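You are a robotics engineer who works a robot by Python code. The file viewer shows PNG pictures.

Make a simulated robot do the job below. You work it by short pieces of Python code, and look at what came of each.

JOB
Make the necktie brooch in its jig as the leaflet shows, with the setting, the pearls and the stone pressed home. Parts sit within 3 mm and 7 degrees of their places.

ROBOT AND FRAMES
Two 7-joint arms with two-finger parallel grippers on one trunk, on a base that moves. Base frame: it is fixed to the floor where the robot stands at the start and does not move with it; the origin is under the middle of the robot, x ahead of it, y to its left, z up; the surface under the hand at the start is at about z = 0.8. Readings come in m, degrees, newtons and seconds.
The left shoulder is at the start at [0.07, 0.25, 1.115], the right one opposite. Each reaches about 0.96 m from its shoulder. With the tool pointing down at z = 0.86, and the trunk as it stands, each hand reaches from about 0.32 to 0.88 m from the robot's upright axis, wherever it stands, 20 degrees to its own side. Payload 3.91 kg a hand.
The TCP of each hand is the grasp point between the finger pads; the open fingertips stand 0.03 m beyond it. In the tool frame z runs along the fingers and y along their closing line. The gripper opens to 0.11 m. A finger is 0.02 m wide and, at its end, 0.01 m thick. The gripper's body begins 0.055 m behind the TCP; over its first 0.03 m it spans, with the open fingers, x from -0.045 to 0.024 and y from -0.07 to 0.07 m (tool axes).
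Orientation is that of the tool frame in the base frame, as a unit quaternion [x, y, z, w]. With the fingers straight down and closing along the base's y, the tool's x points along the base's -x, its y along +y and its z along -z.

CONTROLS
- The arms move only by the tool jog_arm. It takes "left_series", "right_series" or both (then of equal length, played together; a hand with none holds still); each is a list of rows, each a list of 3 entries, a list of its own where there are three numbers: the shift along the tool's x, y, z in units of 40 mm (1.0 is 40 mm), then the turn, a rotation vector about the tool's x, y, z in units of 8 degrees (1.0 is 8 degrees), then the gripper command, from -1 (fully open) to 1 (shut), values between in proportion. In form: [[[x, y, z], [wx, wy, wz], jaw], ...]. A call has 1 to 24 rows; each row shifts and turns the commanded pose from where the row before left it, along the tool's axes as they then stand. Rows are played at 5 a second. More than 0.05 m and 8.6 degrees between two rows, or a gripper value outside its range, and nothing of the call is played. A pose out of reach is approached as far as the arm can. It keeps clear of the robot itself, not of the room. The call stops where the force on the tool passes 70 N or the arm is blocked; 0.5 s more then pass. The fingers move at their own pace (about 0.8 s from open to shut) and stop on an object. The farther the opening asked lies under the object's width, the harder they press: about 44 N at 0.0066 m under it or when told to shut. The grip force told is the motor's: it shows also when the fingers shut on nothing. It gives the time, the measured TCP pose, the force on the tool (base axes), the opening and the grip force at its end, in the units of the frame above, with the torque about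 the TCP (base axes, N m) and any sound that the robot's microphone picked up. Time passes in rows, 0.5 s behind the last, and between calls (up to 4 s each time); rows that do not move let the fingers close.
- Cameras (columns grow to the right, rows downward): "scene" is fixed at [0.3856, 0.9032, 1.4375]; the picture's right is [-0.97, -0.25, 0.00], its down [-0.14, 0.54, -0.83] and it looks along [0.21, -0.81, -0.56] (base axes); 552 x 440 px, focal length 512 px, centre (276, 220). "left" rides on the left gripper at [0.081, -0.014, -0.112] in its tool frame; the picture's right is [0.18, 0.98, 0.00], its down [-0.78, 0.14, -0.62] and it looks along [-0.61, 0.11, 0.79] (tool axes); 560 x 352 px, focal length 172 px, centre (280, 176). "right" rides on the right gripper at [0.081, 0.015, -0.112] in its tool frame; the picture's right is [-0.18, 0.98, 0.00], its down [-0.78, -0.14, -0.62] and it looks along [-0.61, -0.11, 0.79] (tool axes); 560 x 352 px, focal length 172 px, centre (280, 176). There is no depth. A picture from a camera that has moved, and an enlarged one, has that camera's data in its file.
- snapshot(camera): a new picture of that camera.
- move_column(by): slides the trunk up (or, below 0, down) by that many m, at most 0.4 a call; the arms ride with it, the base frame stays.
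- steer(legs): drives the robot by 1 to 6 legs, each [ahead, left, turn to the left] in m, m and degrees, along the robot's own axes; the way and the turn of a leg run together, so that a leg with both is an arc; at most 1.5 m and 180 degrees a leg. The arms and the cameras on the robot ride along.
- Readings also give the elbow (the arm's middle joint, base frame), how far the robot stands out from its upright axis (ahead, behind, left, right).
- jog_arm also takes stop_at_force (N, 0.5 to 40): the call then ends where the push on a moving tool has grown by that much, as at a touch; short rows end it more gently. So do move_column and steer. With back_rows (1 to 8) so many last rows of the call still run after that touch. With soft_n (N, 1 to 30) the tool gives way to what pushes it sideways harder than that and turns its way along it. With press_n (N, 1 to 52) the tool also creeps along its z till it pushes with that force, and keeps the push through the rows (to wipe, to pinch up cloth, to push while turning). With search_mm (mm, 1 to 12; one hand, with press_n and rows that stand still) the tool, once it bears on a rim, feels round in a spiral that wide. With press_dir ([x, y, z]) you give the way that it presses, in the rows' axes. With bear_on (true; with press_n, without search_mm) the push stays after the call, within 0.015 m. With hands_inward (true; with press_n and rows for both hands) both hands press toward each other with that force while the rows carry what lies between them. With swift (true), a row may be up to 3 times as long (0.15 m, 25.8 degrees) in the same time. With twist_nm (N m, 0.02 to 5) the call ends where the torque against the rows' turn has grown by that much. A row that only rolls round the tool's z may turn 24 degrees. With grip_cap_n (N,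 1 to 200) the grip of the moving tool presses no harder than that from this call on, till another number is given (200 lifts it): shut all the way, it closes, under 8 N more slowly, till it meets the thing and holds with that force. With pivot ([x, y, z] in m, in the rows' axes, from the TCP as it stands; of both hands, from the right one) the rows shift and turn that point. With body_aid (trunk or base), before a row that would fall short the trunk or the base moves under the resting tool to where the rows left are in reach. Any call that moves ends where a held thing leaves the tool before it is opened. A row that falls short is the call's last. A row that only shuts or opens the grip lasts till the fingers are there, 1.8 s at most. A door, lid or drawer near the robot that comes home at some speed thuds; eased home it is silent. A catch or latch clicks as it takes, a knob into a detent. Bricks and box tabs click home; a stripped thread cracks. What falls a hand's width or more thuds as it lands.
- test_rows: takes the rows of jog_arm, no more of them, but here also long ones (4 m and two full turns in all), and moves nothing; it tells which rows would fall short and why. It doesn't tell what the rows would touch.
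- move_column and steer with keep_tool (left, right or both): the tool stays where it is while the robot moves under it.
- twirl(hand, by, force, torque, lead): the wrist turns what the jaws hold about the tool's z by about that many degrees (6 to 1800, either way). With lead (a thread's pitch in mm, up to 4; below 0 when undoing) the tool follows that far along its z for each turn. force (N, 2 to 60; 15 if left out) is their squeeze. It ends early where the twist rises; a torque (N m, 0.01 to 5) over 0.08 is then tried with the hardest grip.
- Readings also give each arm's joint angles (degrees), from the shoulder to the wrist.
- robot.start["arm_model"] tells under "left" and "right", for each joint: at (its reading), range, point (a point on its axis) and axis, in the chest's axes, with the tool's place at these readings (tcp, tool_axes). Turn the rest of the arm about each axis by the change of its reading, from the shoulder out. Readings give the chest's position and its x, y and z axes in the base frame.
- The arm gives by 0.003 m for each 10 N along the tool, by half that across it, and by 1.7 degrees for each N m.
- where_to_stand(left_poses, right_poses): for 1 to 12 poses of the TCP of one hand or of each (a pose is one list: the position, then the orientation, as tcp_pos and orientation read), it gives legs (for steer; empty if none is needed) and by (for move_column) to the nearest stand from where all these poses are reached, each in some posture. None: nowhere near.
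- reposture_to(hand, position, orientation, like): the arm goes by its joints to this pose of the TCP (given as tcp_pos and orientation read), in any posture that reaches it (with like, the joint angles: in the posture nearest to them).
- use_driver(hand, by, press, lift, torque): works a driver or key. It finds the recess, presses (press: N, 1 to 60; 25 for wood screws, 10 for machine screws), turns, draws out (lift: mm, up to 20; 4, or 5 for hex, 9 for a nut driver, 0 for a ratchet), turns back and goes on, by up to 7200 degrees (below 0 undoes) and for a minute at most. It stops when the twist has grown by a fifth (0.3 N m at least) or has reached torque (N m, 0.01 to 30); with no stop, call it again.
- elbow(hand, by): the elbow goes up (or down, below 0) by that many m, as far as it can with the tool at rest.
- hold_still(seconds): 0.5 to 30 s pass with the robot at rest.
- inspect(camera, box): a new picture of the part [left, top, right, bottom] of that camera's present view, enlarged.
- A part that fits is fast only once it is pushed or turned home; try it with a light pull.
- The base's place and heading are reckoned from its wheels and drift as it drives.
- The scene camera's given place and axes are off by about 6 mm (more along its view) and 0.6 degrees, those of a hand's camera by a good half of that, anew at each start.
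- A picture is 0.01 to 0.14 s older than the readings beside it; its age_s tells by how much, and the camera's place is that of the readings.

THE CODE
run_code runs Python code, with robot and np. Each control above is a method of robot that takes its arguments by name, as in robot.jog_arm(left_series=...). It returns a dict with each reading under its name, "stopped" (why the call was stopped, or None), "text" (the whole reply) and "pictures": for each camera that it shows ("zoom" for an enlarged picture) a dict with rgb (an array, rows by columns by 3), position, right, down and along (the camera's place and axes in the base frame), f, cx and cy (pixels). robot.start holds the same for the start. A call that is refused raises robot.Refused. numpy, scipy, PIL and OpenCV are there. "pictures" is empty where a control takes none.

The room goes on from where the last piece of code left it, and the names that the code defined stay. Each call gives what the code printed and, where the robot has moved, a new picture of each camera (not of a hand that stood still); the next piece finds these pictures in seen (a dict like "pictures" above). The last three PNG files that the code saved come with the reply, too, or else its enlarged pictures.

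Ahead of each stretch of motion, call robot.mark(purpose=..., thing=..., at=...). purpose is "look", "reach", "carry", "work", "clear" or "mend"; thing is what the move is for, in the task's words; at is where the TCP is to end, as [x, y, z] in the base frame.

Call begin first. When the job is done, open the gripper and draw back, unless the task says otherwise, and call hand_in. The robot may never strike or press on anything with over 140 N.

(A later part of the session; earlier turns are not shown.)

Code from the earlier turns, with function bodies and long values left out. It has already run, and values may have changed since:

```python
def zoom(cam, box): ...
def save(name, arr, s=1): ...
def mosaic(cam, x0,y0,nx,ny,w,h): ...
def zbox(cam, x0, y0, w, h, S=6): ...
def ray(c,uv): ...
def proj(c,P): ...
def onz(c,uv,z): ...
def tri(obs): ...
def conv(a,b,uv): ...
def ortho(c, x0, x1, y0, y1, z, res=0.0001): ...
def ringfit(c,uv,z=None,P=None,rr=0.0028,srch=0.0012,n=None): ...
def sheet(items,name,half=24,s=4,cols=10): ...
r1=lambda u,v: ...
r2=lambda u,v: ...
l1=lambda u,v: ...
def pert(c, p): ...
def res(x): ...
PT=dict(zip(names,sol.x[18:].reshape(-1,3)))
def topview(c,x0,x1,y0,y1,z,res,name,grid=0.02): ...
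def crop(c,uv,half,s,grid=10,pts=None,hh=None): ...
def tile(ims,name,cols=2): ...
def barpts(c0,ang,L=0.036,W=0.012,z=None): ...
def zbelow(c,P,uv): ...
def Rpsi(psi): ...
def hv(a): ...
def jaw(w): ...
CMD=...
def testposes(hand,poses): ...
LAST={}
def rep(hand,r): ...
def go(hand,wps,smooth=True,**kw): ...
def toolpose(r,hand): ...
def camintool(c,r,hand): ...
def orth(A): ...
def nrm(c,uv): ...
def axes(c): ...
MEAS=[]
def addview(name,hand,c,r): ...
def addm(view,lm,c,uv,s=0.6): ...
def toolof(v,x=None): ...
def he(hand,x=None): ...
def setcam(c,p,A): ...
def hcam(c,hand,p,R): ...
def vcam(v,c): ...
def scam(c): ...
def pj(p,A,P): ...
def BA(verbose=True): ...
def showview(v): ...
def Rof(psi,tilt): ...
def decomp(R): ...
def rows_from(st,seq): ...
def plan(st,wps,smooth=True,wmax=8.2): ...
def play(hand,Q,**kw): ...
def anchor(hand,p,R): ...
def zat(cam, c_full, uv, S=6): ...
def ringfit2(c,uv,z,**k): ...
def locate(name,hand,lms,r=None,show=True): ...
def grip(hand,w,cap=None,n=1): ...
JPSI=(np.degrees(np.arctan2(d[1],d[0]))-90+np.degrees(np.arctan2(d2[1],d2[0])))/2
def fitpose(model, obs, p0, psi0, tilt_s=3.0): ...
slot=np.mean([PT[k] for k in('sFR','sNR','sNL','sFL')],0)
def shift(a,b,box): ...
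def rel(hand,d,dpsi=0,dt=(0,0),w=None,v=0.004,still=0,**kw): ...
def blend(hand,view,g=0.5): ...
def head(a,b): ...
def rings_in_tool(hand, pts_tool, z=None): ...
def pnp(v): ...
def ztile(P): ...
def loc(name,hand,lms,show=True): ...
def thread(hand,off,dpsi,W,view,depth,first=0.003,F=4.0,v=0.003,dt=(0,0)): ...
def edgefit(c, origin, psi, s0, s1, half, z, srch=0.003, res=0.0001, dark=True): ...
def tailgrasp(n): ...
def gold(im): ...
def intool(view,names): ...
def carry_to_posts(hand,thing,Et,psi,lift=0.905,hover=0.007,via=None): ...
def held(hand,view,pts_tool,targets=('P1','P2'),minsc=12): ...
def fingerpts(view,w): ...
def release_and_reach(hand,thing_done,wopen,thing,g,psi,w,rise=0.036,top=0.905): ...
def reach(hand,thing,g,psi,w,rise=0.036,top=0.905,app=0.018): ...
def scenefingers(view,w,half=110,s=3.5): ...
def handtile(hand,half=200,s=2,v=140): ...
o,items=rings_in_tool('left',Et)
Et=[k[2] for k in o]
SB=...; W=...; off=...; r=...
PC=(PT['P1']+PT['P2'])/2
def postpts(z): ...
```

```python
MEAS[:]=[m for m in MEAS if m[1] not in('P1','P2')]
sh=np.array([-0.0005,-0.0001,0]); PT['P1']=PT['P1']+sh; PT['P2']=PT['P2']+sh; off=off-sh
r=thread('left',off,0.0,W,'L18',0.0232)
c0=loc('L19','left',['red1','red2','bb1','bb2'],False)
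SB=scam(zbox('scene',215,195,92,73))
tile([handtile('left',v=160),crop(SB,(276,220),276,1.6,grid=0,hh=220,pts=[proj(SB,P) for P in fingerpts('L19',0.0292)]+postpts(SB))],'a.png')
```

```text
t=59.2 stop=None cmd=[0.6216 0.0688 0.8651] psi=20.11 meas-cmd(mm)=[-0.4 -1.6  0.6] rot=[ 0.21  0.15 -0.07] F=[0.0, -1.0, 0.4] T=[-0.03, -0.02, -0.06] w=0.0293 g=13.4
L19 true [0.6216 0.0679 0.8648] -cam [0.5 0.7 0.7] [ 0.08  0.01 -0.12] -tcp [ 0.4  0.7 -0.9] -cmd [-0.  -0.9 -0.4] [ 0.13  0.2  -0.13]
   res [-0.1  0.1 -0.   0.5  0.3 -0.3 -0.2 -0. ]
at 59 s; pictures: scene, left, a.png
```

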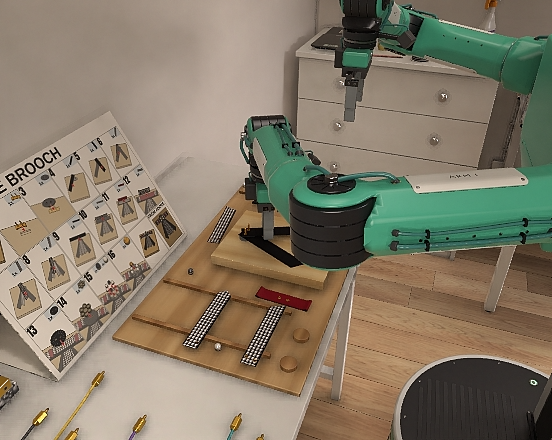

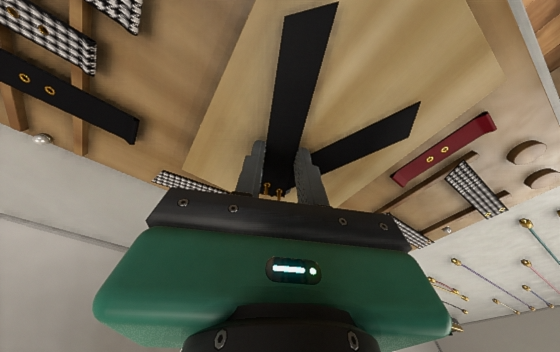

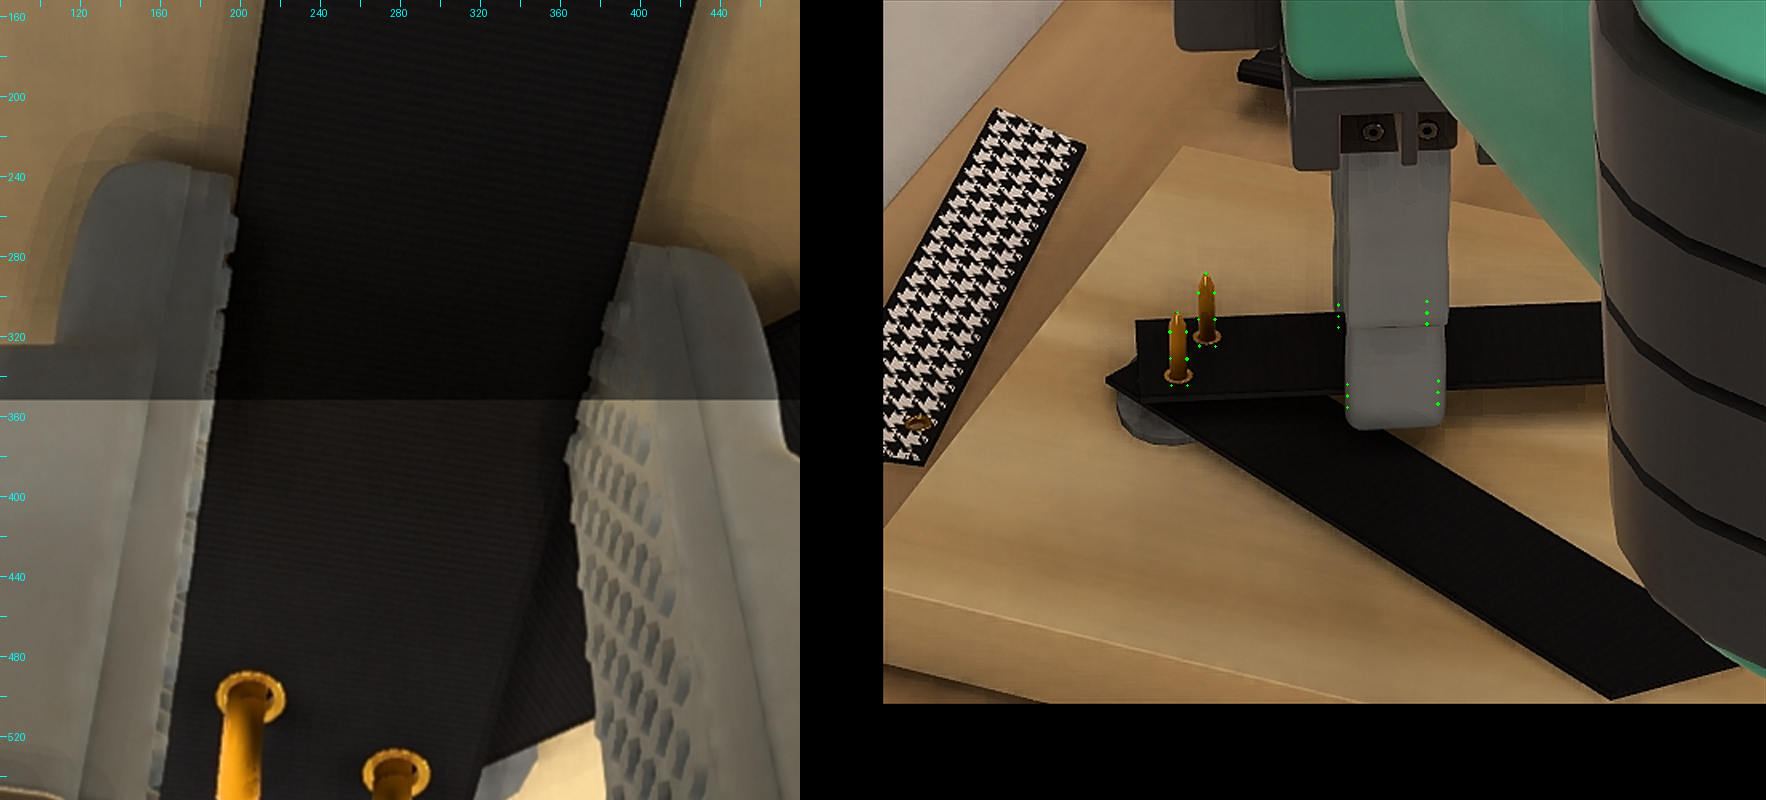

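```python
blend('left','L19',0.5)
g,psi=tailgrasp('hE'); g[2]=0.8087+0.03+0.006; print(g)
r=release_and_reach('left','right black tail',0.039,'left houndstooth tail',g,psi,0.036)
c0=loc('L20','left',['hE1','hE2','bb1','bb2','ro1','ro2'])
print(intool('L20',['hE1','hE2']))
tile([handtile('left',v=160),scenefingers('L20',r['left_gripper_width'])],'a.png')
```

```text
[0.7353 0.0448 0.8447]
t=60.0 stop=None cmd=[0.6216 0.0683 0.865 ] psi=20.04 meas-cmd(mm)=[-0.5 -0.7  0.6] rot=[ 0.19  0.27 -0.01] F=[0.2, -0.1, 0.7] T=[-0.01, 0.02, -0.02] w=0.0395 g=0.0
{'left_mean force': [-0.17, -0.44, 0.31], 'right_mean force': [-0.15, -0.1, 0.09]}
t=63.7 stop=None cmd=[0.7353 0.0448 0.8447] psi=93.40 meas-cmd(mm)=[-0.2 -0.5 -1.9] rot=[-0.15 -0.33 -0.32] F=[0.0, -0.6, 0.5] T=[-0.01, -0.03, -0.01] w=0.0364 g=0.1
bb1 out of view
bb2 out of view
ro1 out of view
ro2 out of view
L20 true [0.7357 0.0443 0.8433] -cam [-1.3 -0.3 -0.8] [ 0.    0.01 -0.01] -tcp [0.6 0.  0.5] -cmd [ 0.4 -0.5 -1.4] [-0.2  -0.35 -0.29]
   res [-0.2 -1.1  0.2  1.1]
[array([-0.0443, -0.0071,  0.033 ]), array([-0.041 ,  0.0086,  0.0329])]
at 64 s; pictures: scene, left, sheet.png, a.png
```

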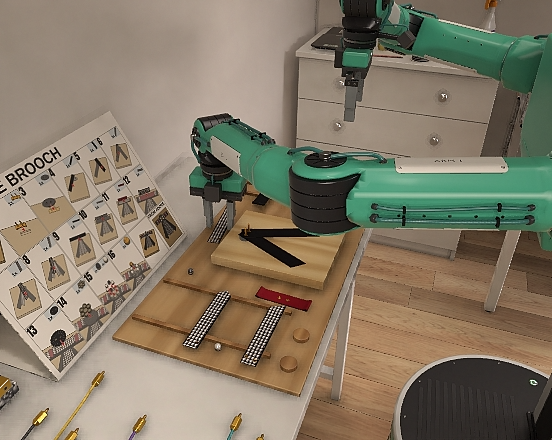

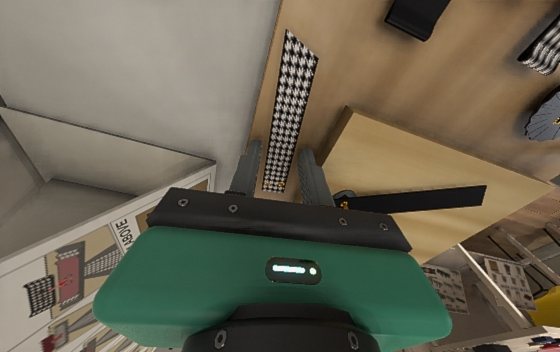

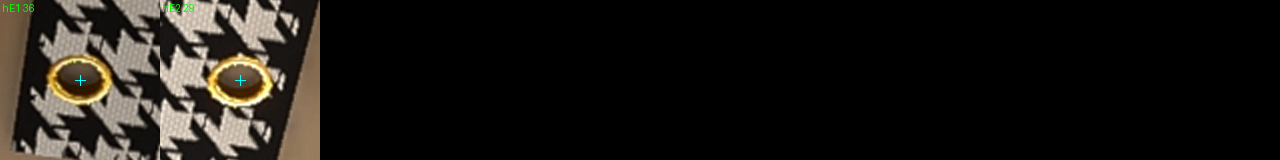

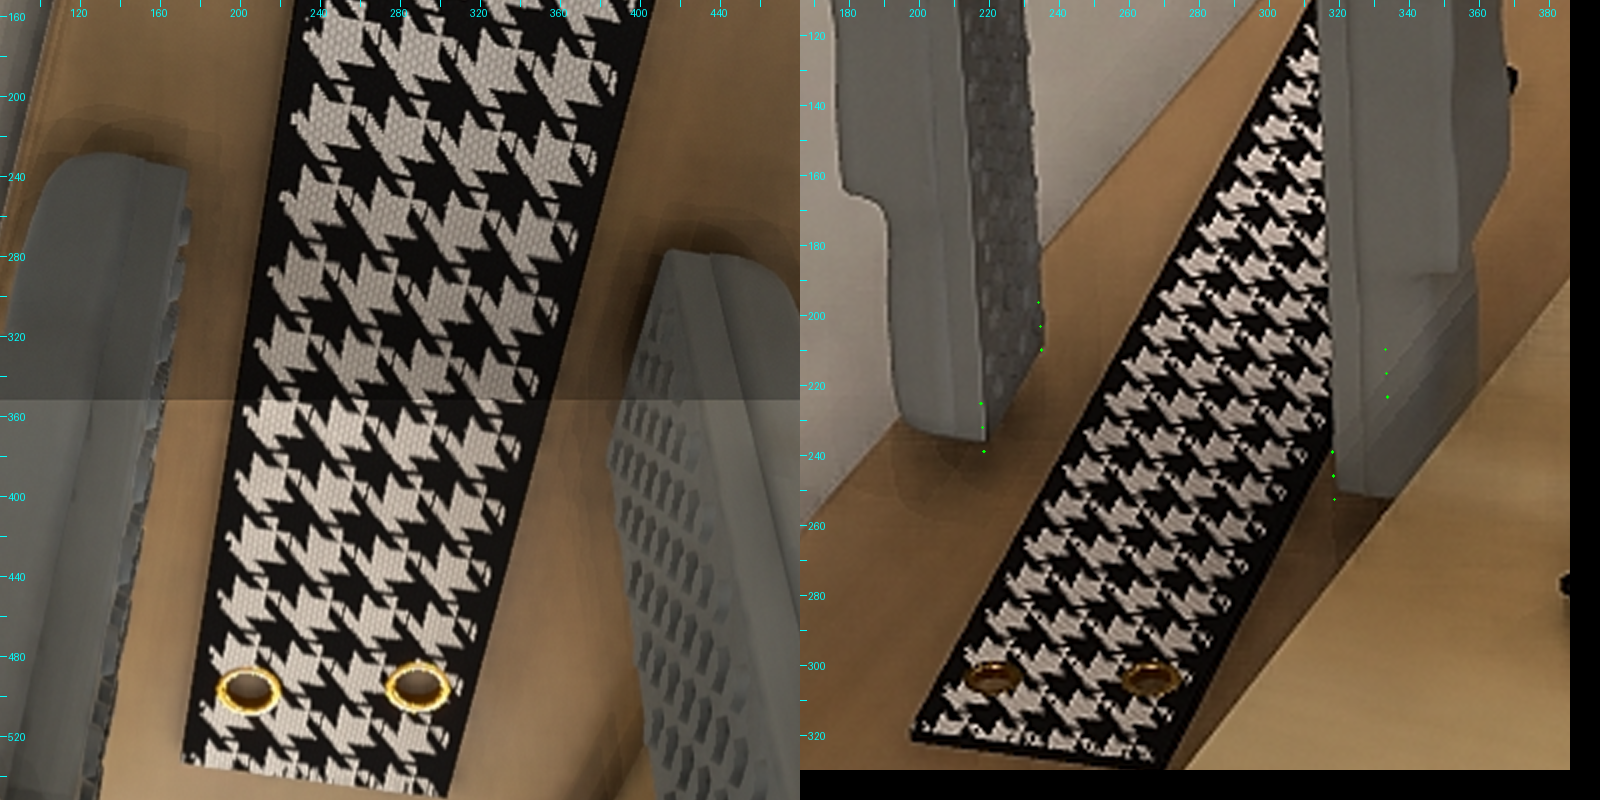

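```python
r=rel('left',[-0.0004,0,-0.008],dt=(0.15,0.3),dpsi=0.2,v=0.0012,stop_at_force=2.5)
c0=loc('L21','left',['hE1','hE2'],False)
Et=intool('L21',['hE1','hE2']); print(Et)
im1=scenefingers('L21',r['left_gripper_width'])
if r['stopped']:
    CMD['left']['p'][2]=0.8387
    r=grip('left',0.0,14)
    o,items=rings_in_tool('left',[np.r_[e[:2],0.0285] for e in Et]); Et=[k[2] for k in o]; print(Et,[k[3] for k in o])
tile([im1,scenefingers('L21',r['left_gripper_width'])],'a.png')
```

```text
t=65.7 stop=stopped in row 7 (left hand): the force on the tool changed by as much as was asked; the commanded pose now lies on the row's line, as far along as the tool got cmd=[0.7349 0.0448 0.8367] psi=93.60 meas-cmd(mm)=[-1.  -1.2  1.8] rot=[-0.15 -0.33  0.05] F=[0.9, -0.4, 0.7] T=[-0.01, 0.0, -0.01] w=0.0364 g=0.0
L21 true [0.7349 0.0448 0.8385] -cam [-0.9 -0.4  0.8] [0.   0.   0.01] -tcp [1.  1.2 0. ] -cmd [-0.   0.   1.8] [-0.14 -0.31 -0.07]
   res [-0.1 -0.7  0.   0.9]
[array([-0.0436, -0.0082,  0.0283]), array([-0.0405,  0.0074,  0.0282])]
t=66.8 stop=None cmd=[0.7349 0.0448 0.8387] psi=93.60 meas-cmd(mm)=[-0.5 -1.2 -0.3] rot=[ 0.08 -0.08  0.05] F=[-0.4, -0.5, 1.5] T=[-0.02, 0.07, 0.0] w=0.0257 g=12.1
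{'left_mean force': [0.06, -0.14, 0.29], 'right_mean force': [-0.04, 0.01, -0.05]}
[array([-0.0449, -0.0077,  0.0285]), array([-0.0414,  0.008 ,  0.0285])] [np.float32(33.285107), np.float32(30.057634)]
at 67 s; pictures: scene, left, a.png
```

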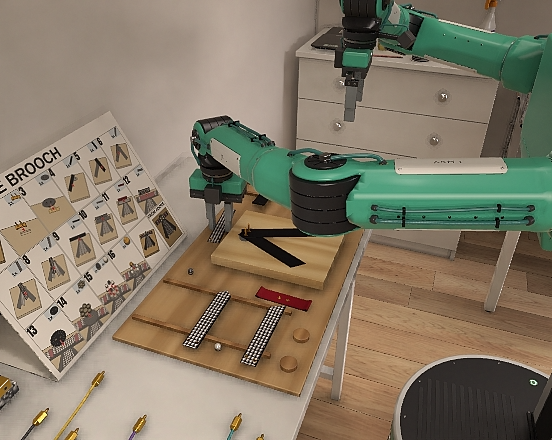

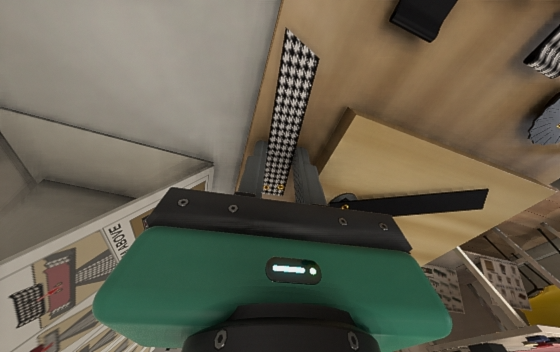

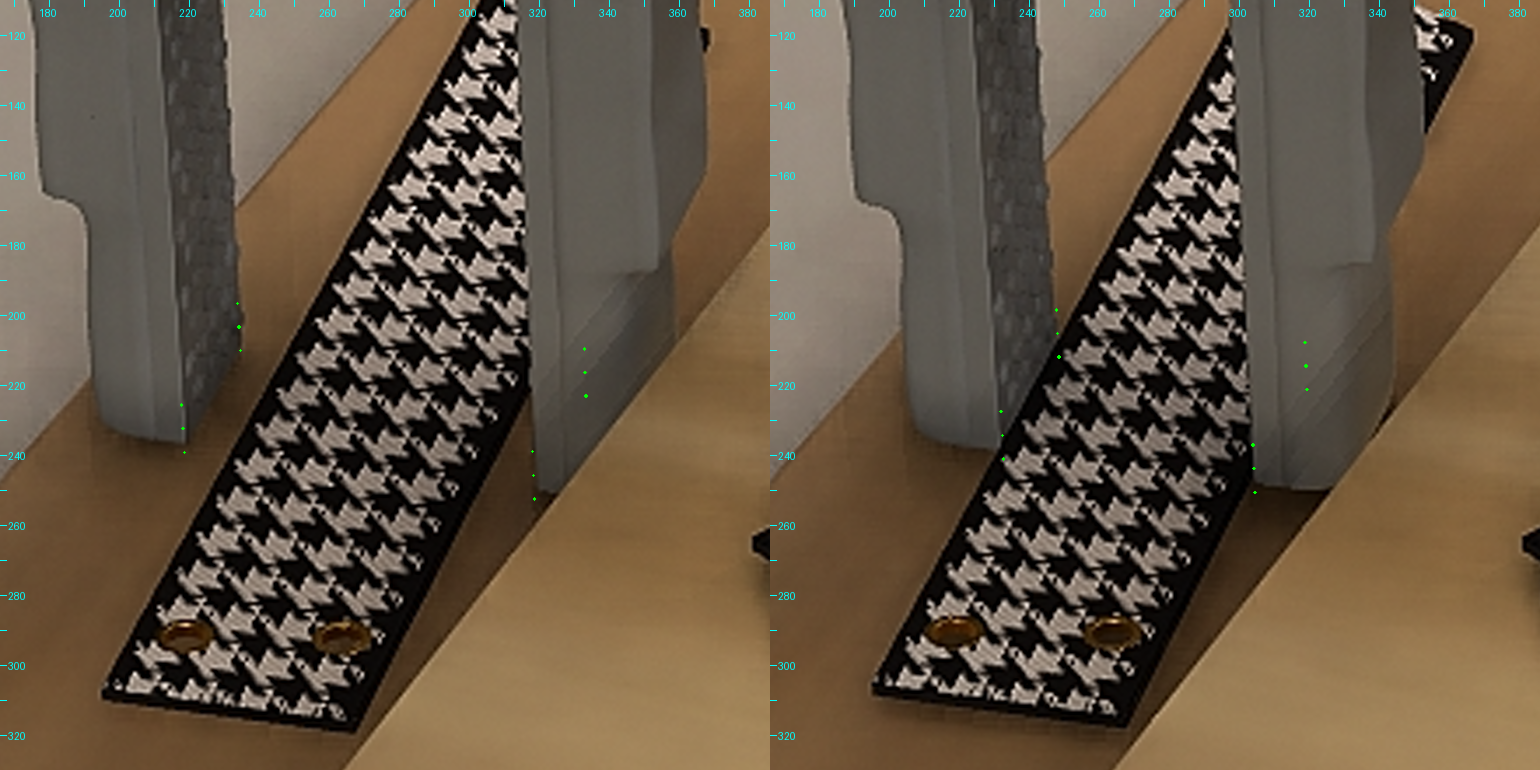

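```python
def carry_to_posts(hand,thing,Et,psi,lift=0.905,hover=0.007,up=0.014,targets=('P1','P2'),drop=0.025):
    st=CMD[hand]; m=np.mean(Et,0); PC=np.mean([PT[t] for t in targets],0)
    tgt=PC+[0,0,hover]-Rpsi(psi)@m
    robot.mark(purpose='carry',thing=thing,at=[float(tgt[0]),float(tgt[1]),float(tgt[2]+-drop)])
    p=st['p'].copy(); d=tgt-p; d[2]=0; L=np.linalg.norm(d); u=d/L; dp=psi-st['psi']
    wps=[(p+[0,0,up],None,None,0.008 if up<0.02 else 0.011),(np.r_[(p+u*0.015)[:2],lift-0.005],st['psi']+dp*0.08,None,0.025)]
    wps+=[(np.r_[(tgt-u*0.008)[:2],lift],psi-dp*0.02,None,0.036),(tgt,psi,None,0.007)]
    return go(hand,wps)
r=carry_to_posts('left','left houndstooth tail',Et,JPSI-12,up=0.032)
c0=loc('L22','left',['red1','red2','ro1','ro2','bb1','bb2','lb1','lb2'])
off,dpsi,W=held('left','L22',Et,targets=('P2','P1'))
SB=scam(zbox('scene',215,195,92,73))
tile([handtile('left',v=160),crop(SB,(276,220),276,1.6,grid=0,hh=220,pts=[proj(SB,P) for P in fingerpts('L22',0.0257)]+postpts(SB))],'a.png')
```

```text
t=71.3 stop=None cmd=[0.62   0.094  0.8906] psi=-16.89 meas-cmd(mm)=[-0.5  0.7  0.5] rot=[ 0.08 -0.24  0.1 ] F=[-0.4, -0.3, 1.2] T=[-0.01, -0.03, 0.01] w=0.0257 g=12.4
L22 true [0.6207 0.0943 0.8901] -cam [ 0.4 -1.4 -0.6] [ 0.02  0.04 -0.  ] -tcp [ 1.2 -0.4 -1. ] -cmd [ 0.7  0.2 -0.4] [ 0.22 -0.23  0.08]
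   res [-0.6  0.3  0.2  0.6 -1.1 -1.3 -1.1 -1.2  0.1 -0.2  0.1 -0.2  1.1  0.5  3.4  1.8]
  tri tool [-44.32  -7.65  27.57] e 0.9 sc 36 18 True
  tri tool [-41.07   7.94  27.74] e 0.7 sc 37 26 True
  P2 [0.28 0.55 7.57]
  P1 [0.43 0.47 7.47]
offset mm [0.35 0.51 7.52] dpsi -0.56 len 15.93 tool yaw -16.81
at 71 s; pictures: scene, left, sheet.png, sheet2.png, a.png
```

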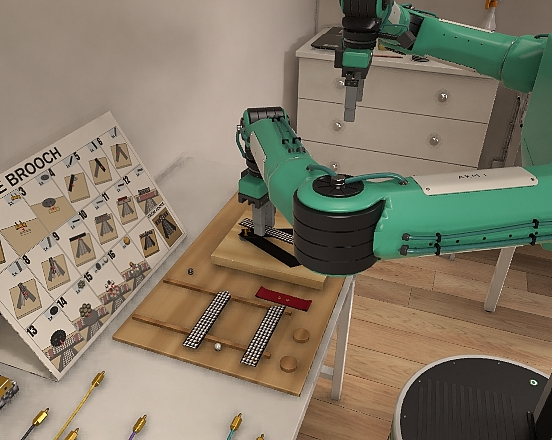

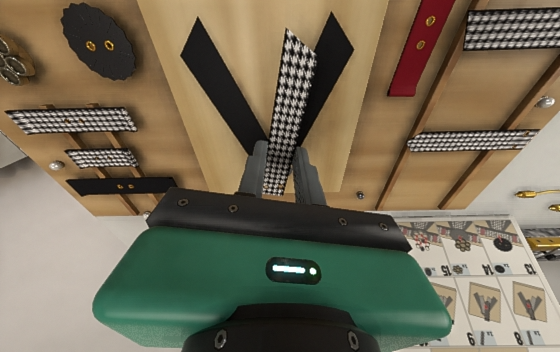

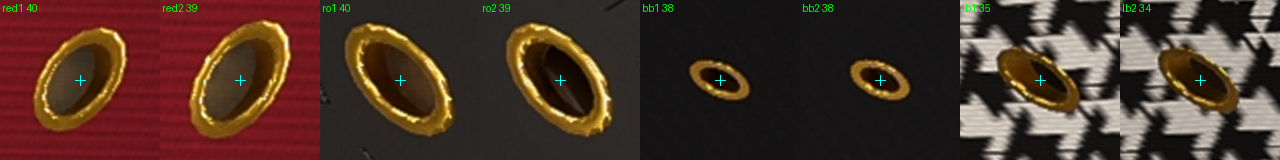

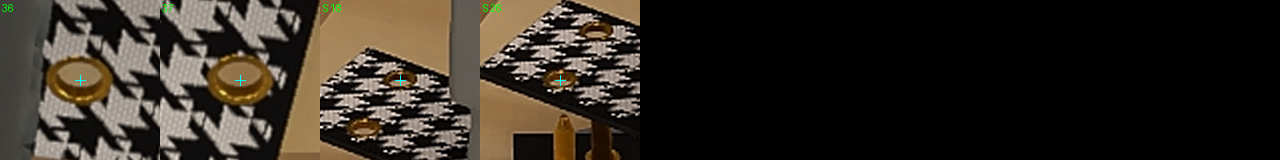

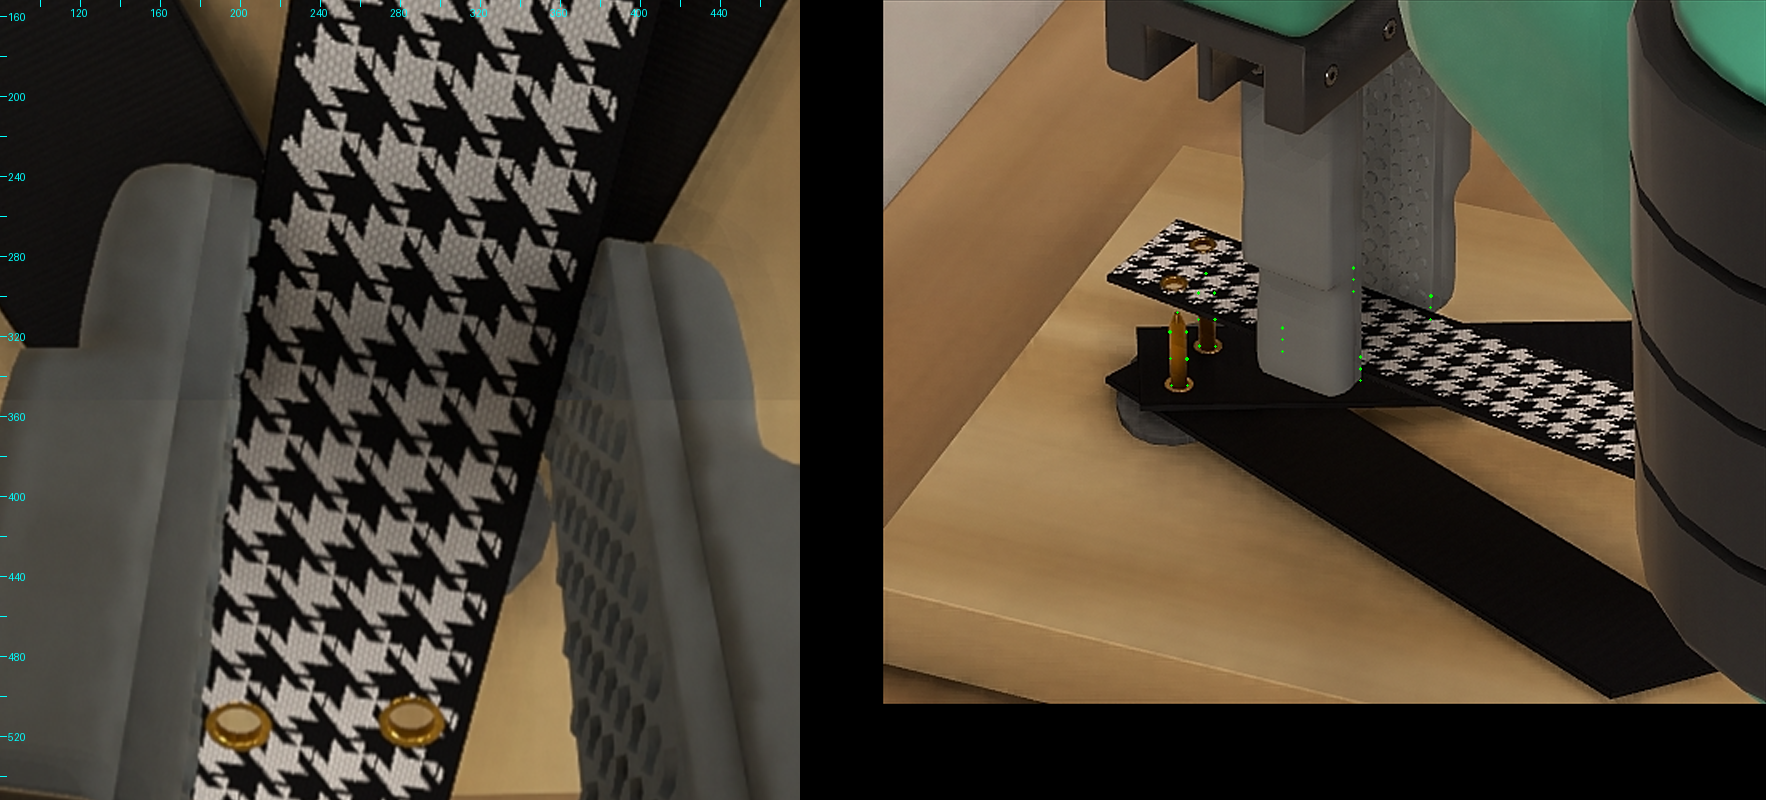

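```python
r=thread('left',off,0.0,W,'L22',0.0242)
c0=loc('L23','left',['red1','red2','ro1','ro2','bb1','bb2'],False)
SB=scam(zbox('scene',215,195,92,73))
tile([handtile('left',v=160),crop(SB,(276,220),276,1.6,grid=0,hh=220,pts=[proj(SB,P) for P in fingerpts('L23',0.0257)]+postpts(SB))],'a.png')
```

```text
t=73.5 stop=None cmd=[0.6197 0.0935 0.8664] psi=-16.89 meas-cmd(mm)=[-0.9 -0.8 -0.3] rot=[ 0.08 -0.24  0.1 ] F=[0.5, 0.1, 0.0] T=[0.01, 0.01, -0.05] w=0.0257 g=12.5
L23 true [0.6194 0.0934 0.8655] -cam [0.6 0.  0.4] [0.03 0.08 0.01] -tcp [ 0.6  0.7 -0.6] -cmd [-0.3 -0.1 -0.9] [ 0.15 -0.17  0.1 ]
   res [-0.6  0.5  0.5 -0.  -0.7 -0.2 -0.1 -0.2  1.2 -0.2  1.   0.2]
at 74 s; pictures: scene, left, a.png
```

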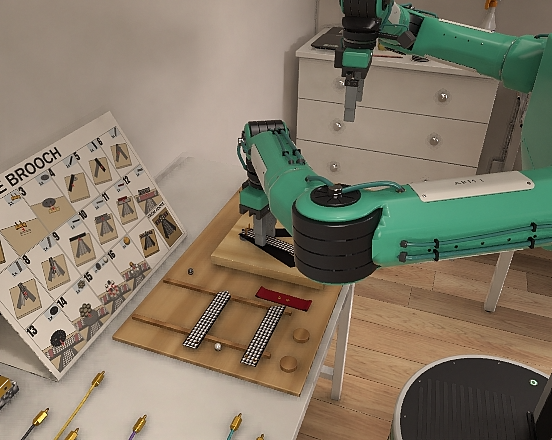

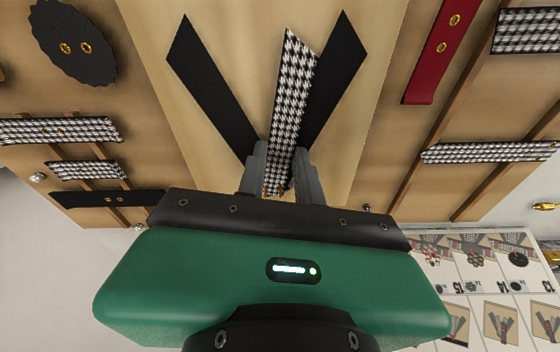

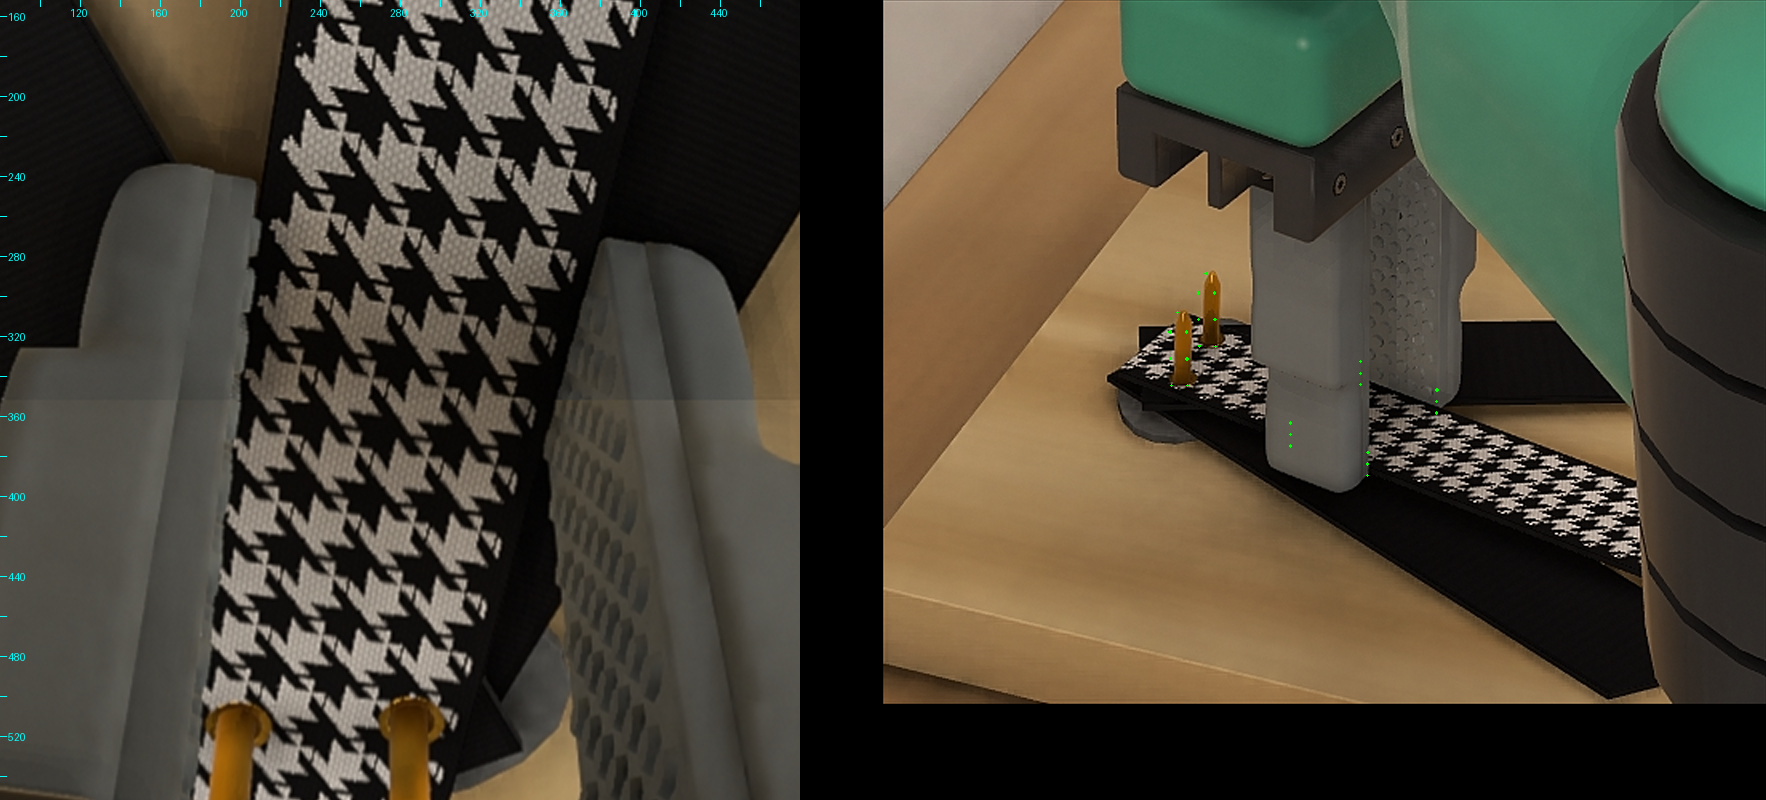

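```python
blend('left','L23',0.4)
g,psi=tailgrasp('hD'); g[2]-=0.0003
st=CMD['left']; p=st['p'].copy()
robot.mark(purpose='clear',thing='left houndstooth tail',at=[float(p[0]),float(p[1]),float(p[2]+0.036)])
grip('left',0.035)
SC=scam(zbox('scene',215,195,92,73))
r=reach('left','right houndstooth tail',g,psi,0.038)
c0=loc('L24','left',['hD1','hD2','hC1','hC2','red1','red2'])
print(intool('L24',['hD1','hD2']))
tile([crop(SC,proj(SC,PC-[0,0,0.008]),60,6,pts=postpts(SC)),scenefingers('L24',r['left_gripper_width'])],'a.png')
```

```text
t=74.2 stop=None cmd=[0.6196 0.0935 0.866 ] psi=-16.85 meas-cmd(mm)=[-0.8 -1.1  0.1] rot=[ 0.19 -0.26  0.17] F=[-0.8, 0.4, 0.7] T=[-0.04, 0.01, -0.01] w=0.0346 g=0.1
{'left_mean force': [-0.31, 0.25, 0.16], 'right_mean force': [-0.26, -0.02, -0.14]}
t=79.5 stop=None cmd=[0.5548 0.3443 0.8452] psi=85.10 meas-cmd(mm)=[ 0.1  0.9 -0.5] rot=[-0.17 -0.15 -0.21] F=[0.0, 0.8, 0.4] T=[-0.01, 0.02, 0.01] w=0.0384 g=0.0
red1 out of view
red2 out of view
L24 true [0.556  0.3445 0.8454] -cam [-0.4  0.3  0.3] [ 0.02  0.02 -0.02] -tcp [ 1.1 -0.7  0.7] -cmd [1.1 0.2 0.2] [-0.33 -0.18 -0.27]
   res [ 0.   0.2  0.1  0.6 -0.2 -0.3 -0.  -0.4]
[array([-0.0402, -0.0064,  0.0269]), array([-0.0434,  0.0092,  0.0269])]
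at 80 s; pictures: scene, left, sheet.png, a.png
```

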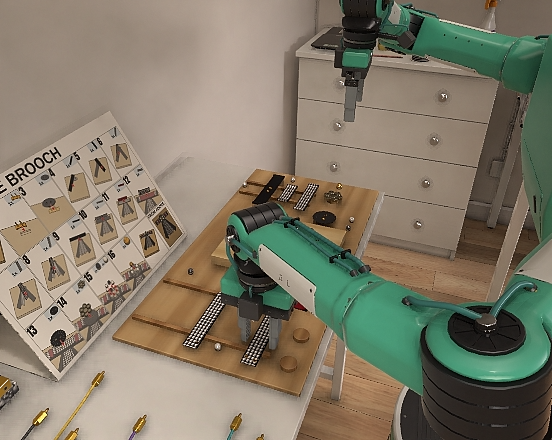

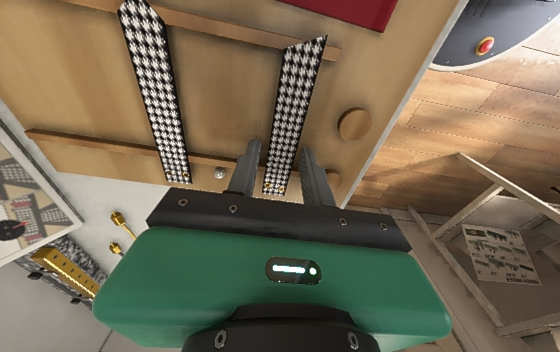

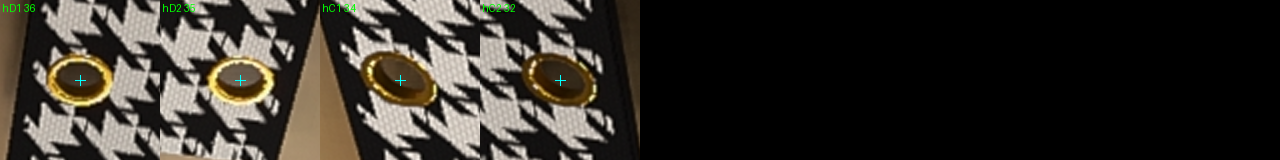

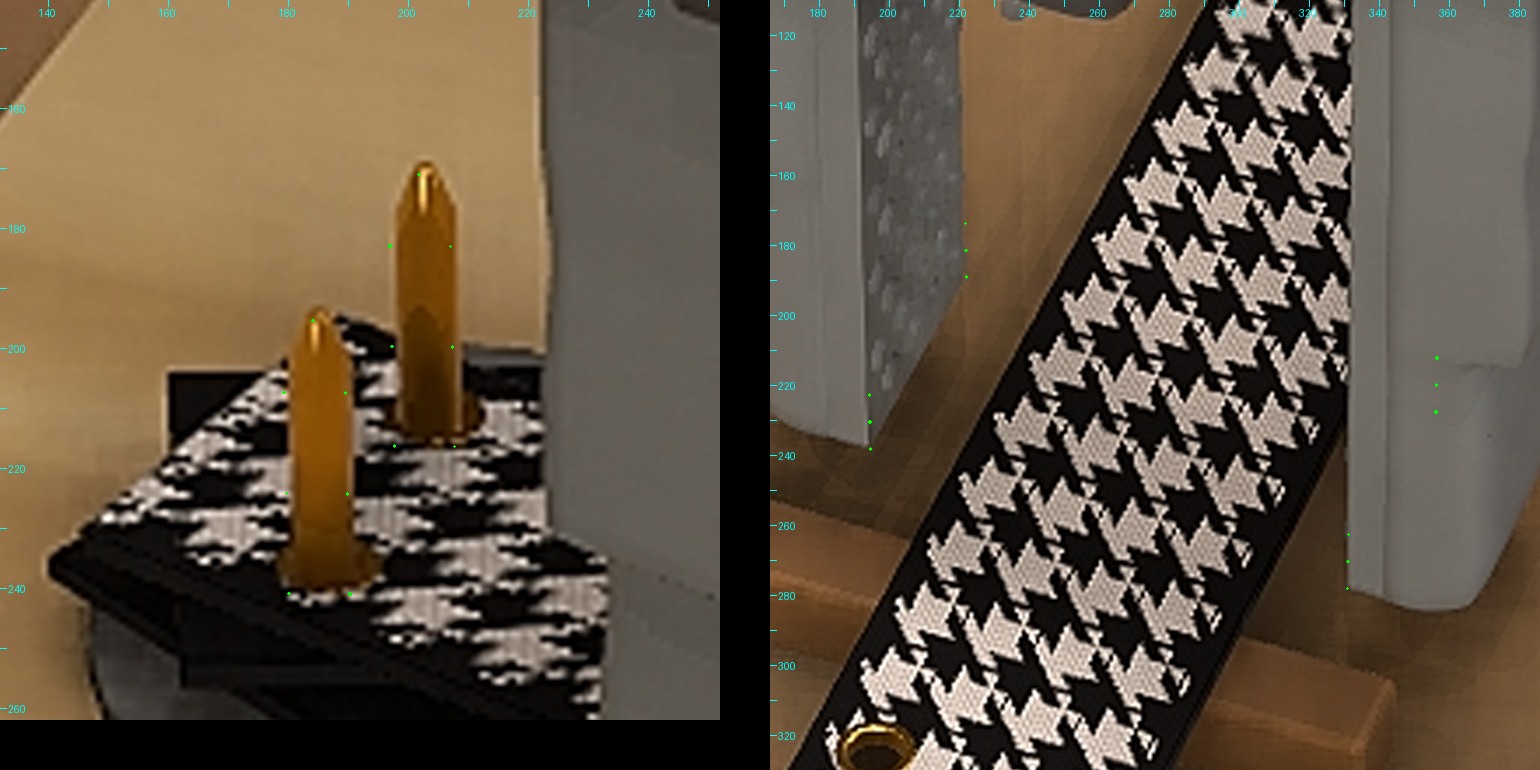

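```python
def setposts(z,u1,u2):
    a=onz(z,u1,0.8551); b=onz(z,u2,0.8551); m=(a+b)/2; old=(PT['P1']+PT['P2'])/2
    print('post shift',np.round((m-old)*1000,2),'from slot',np.round((m-slot)*1000,2),'hdg',np.degrees(np.arctan2(*(a-b)[[1,0]])))
    PT['P1']=PT['P1']+m-old; PT['P2']=PT['P2']+m-old
setposts(SC,(185.3,194.1),(203,169.8)); PC=(PT['P1']+PT['P2'])/2
Et=intool('L24',['hD1','hD2'])
r=grip('left',0.0,16)
o,items=rings_in_tool('left',[np.r_[e[0],e[1]-0.0013,e[2]] for e in Et]); Et=[k[2] for k in o]; print(Et,[k[3] for k in o])
blend('left','L24',0.3)
def hoverlook(hand,view,Et,lms,targets=('P2','P1'),v=160):
    c0=loc(view,hand,lms)
    res=held(hand,view,Et,targets=targets)
    SB=scam(zbox('scene',215,195,92,73)); w=LAST['r'][hand+'_gripper_width']
    tile([handtile(hand,v=v),crop(SB,(230,210),130,3.2,grid=20,pts=[proj(SB,P) for P in fingerpts(view,w)]+postpts(SB))],'a.png')
    return res
if abs(r['left_gripper_width']-0.026)<0.003:
    r=carry_to_posts('left','right houndstooth tail',Et,JPSI+12)
    off,dpsi,W=hoverlook('left','L25',Et,['red1','red2','ro1','ro2','bb1','bb2'])
```

```text
post shift [-0.14 -0.83  0.01] from slot [-0.17 -0.05 24.72] hdg 85.4606792826247
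t=81.0 stop=None cmd=[0.5548 0.3443 0.8452] psi=85.10 meas-cmd(mm)=[-0.  -1.2 -0.3] rot=[-0.33 -0.15  0.12] F=[0.1, 0.5, 0.3] T=[0.0, 0.01, 0.03] w=0.0257 g=12.7
{'left_mean force': [-0.04, -0.05, 0.33], 'right_mean force': [0.08, 0.12, 0.1]}
[array([-0.041 , -0.0078,  0.0269]), array([-0.0442,  0.0079,  0.0269])] [np.float32(35.00162), np.float32(33.968346)]
t=85.5 stop=None cmd=[0.6189 0.0755 0.889 ] psi=7.11 meas-cmd(mm)=[-0.7  0.5 -1.8] rot=[ 0.01 -0.11  0.12] F=[-0.3, 0.2, 0.2] T=[0.0, 0.02, 0.03] w=0.0257 g=12.9
ro1 out of view
ro2 out of view
L25 true [0.6191 0.0761 0.8872] -cam [-0.1  0.7  0.7] [ 0.05 -0.01 -0.12] -tcp [0.9 0.1 0. ] -cmd [ 0.2  0.6 -1.8] [-0.07  0.11  0.05]
   res [-0.1  0.2  0.2  0.4  0.2 -0.3 -0.2 -0.1]
  tri tool [-40.14  -7.8   25.6 ] e 1.1 sc 36 25 True
  tri tool [-43.35   7.69  25.58] e 0.6 sc 36 22 True
  P2 [-0.72  0.43  6.45]
  P1 [-0.72  0.25  6.45]
offset mm [-0.72  0.34  6.45] dpsi -0.07 len 15.82 tool yaw 7.15
at 86 s; pictures: scene, left, sheet.png, sheet2.png, a.png
```

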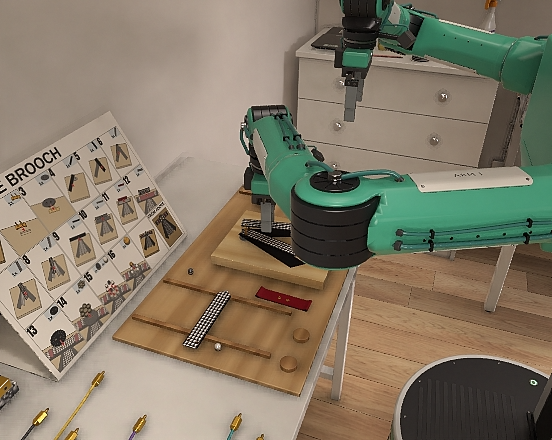

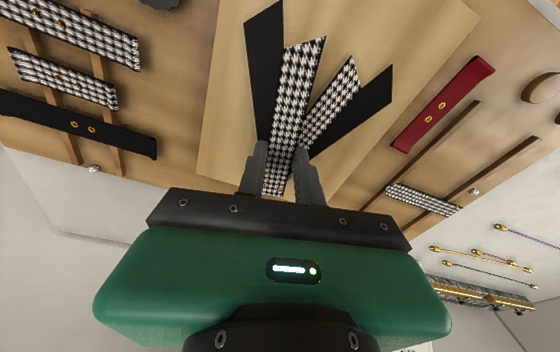

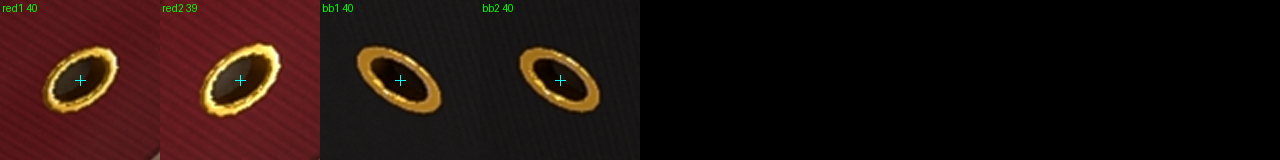

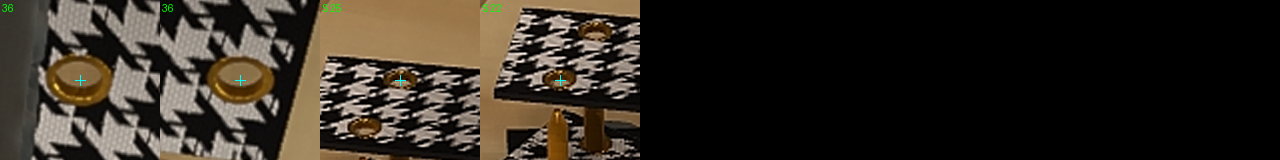

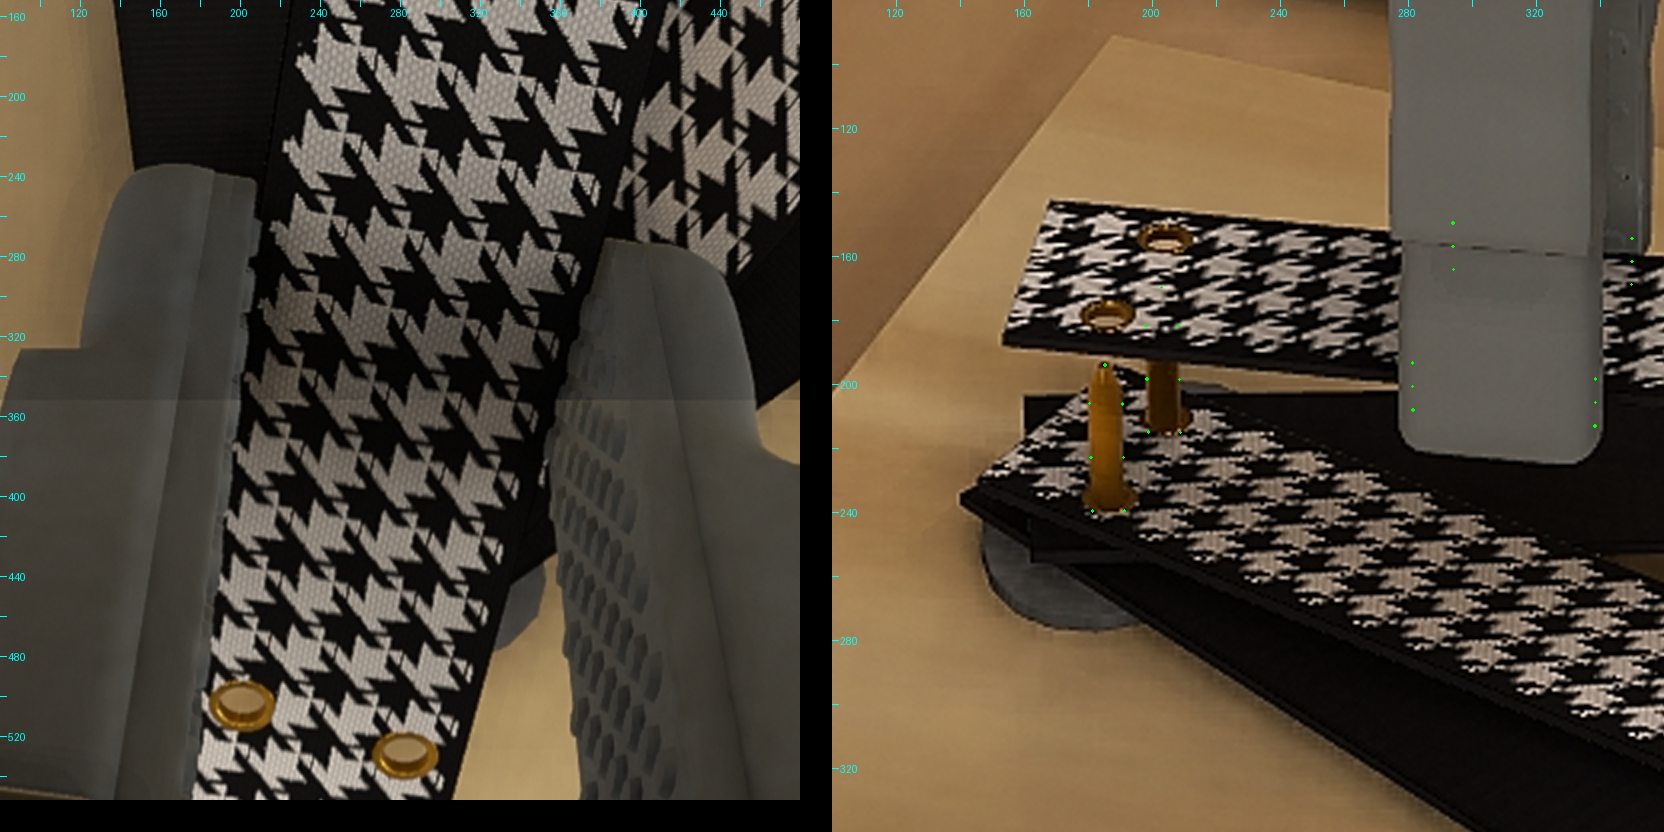

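```python
def downlook(hand,view,lms,v=160):
    c0=loc(view,hand,lms,False); w=LAST['r'][hand+'_gripper_width']
    global SB
    SB=scam(zbox('scene',215,195,92,73))
    tile([handtile(hand,v=v),crop(SB,(230,210),130,3.2,grid=20,pts=[proj(SB,P) for P in fingerpts(view,w)]+postpts(SB))],'a.png')
r=thread('left',off-[0.0003,0,0],0.0,W,'L25',0.0200)
downlook('left','L26',['red1','red2','bb1','bb2'])
```

```text
t=87.5 stop=None cmd=[0.62   0.0751 0.869 ] psi=7.11 meas-cmd(mm)=[-0.9 -0.5 -2.3] rot=[ 0.01 -0.11  0.12] F=[0.7, -0.1, -0.2] T=[-0.01, -0.01, 0.0] w=0.0257 g=13.1
L26 true [0.6205 0.0749 0.8674] -cam [-0.4  0.1 -0.1] [ 0.04 -0.   -0.12] -tcp [1.4 0.3 0.7] -cmd [ 0.5 -0.3 -1.6] [0.05 0.03 0.06]
   res [-0.2  0.3  0.3  0.3  0.5 -0.2 -0.6 -0.2]
at 88 s; pictures: scene, left, a.png
```

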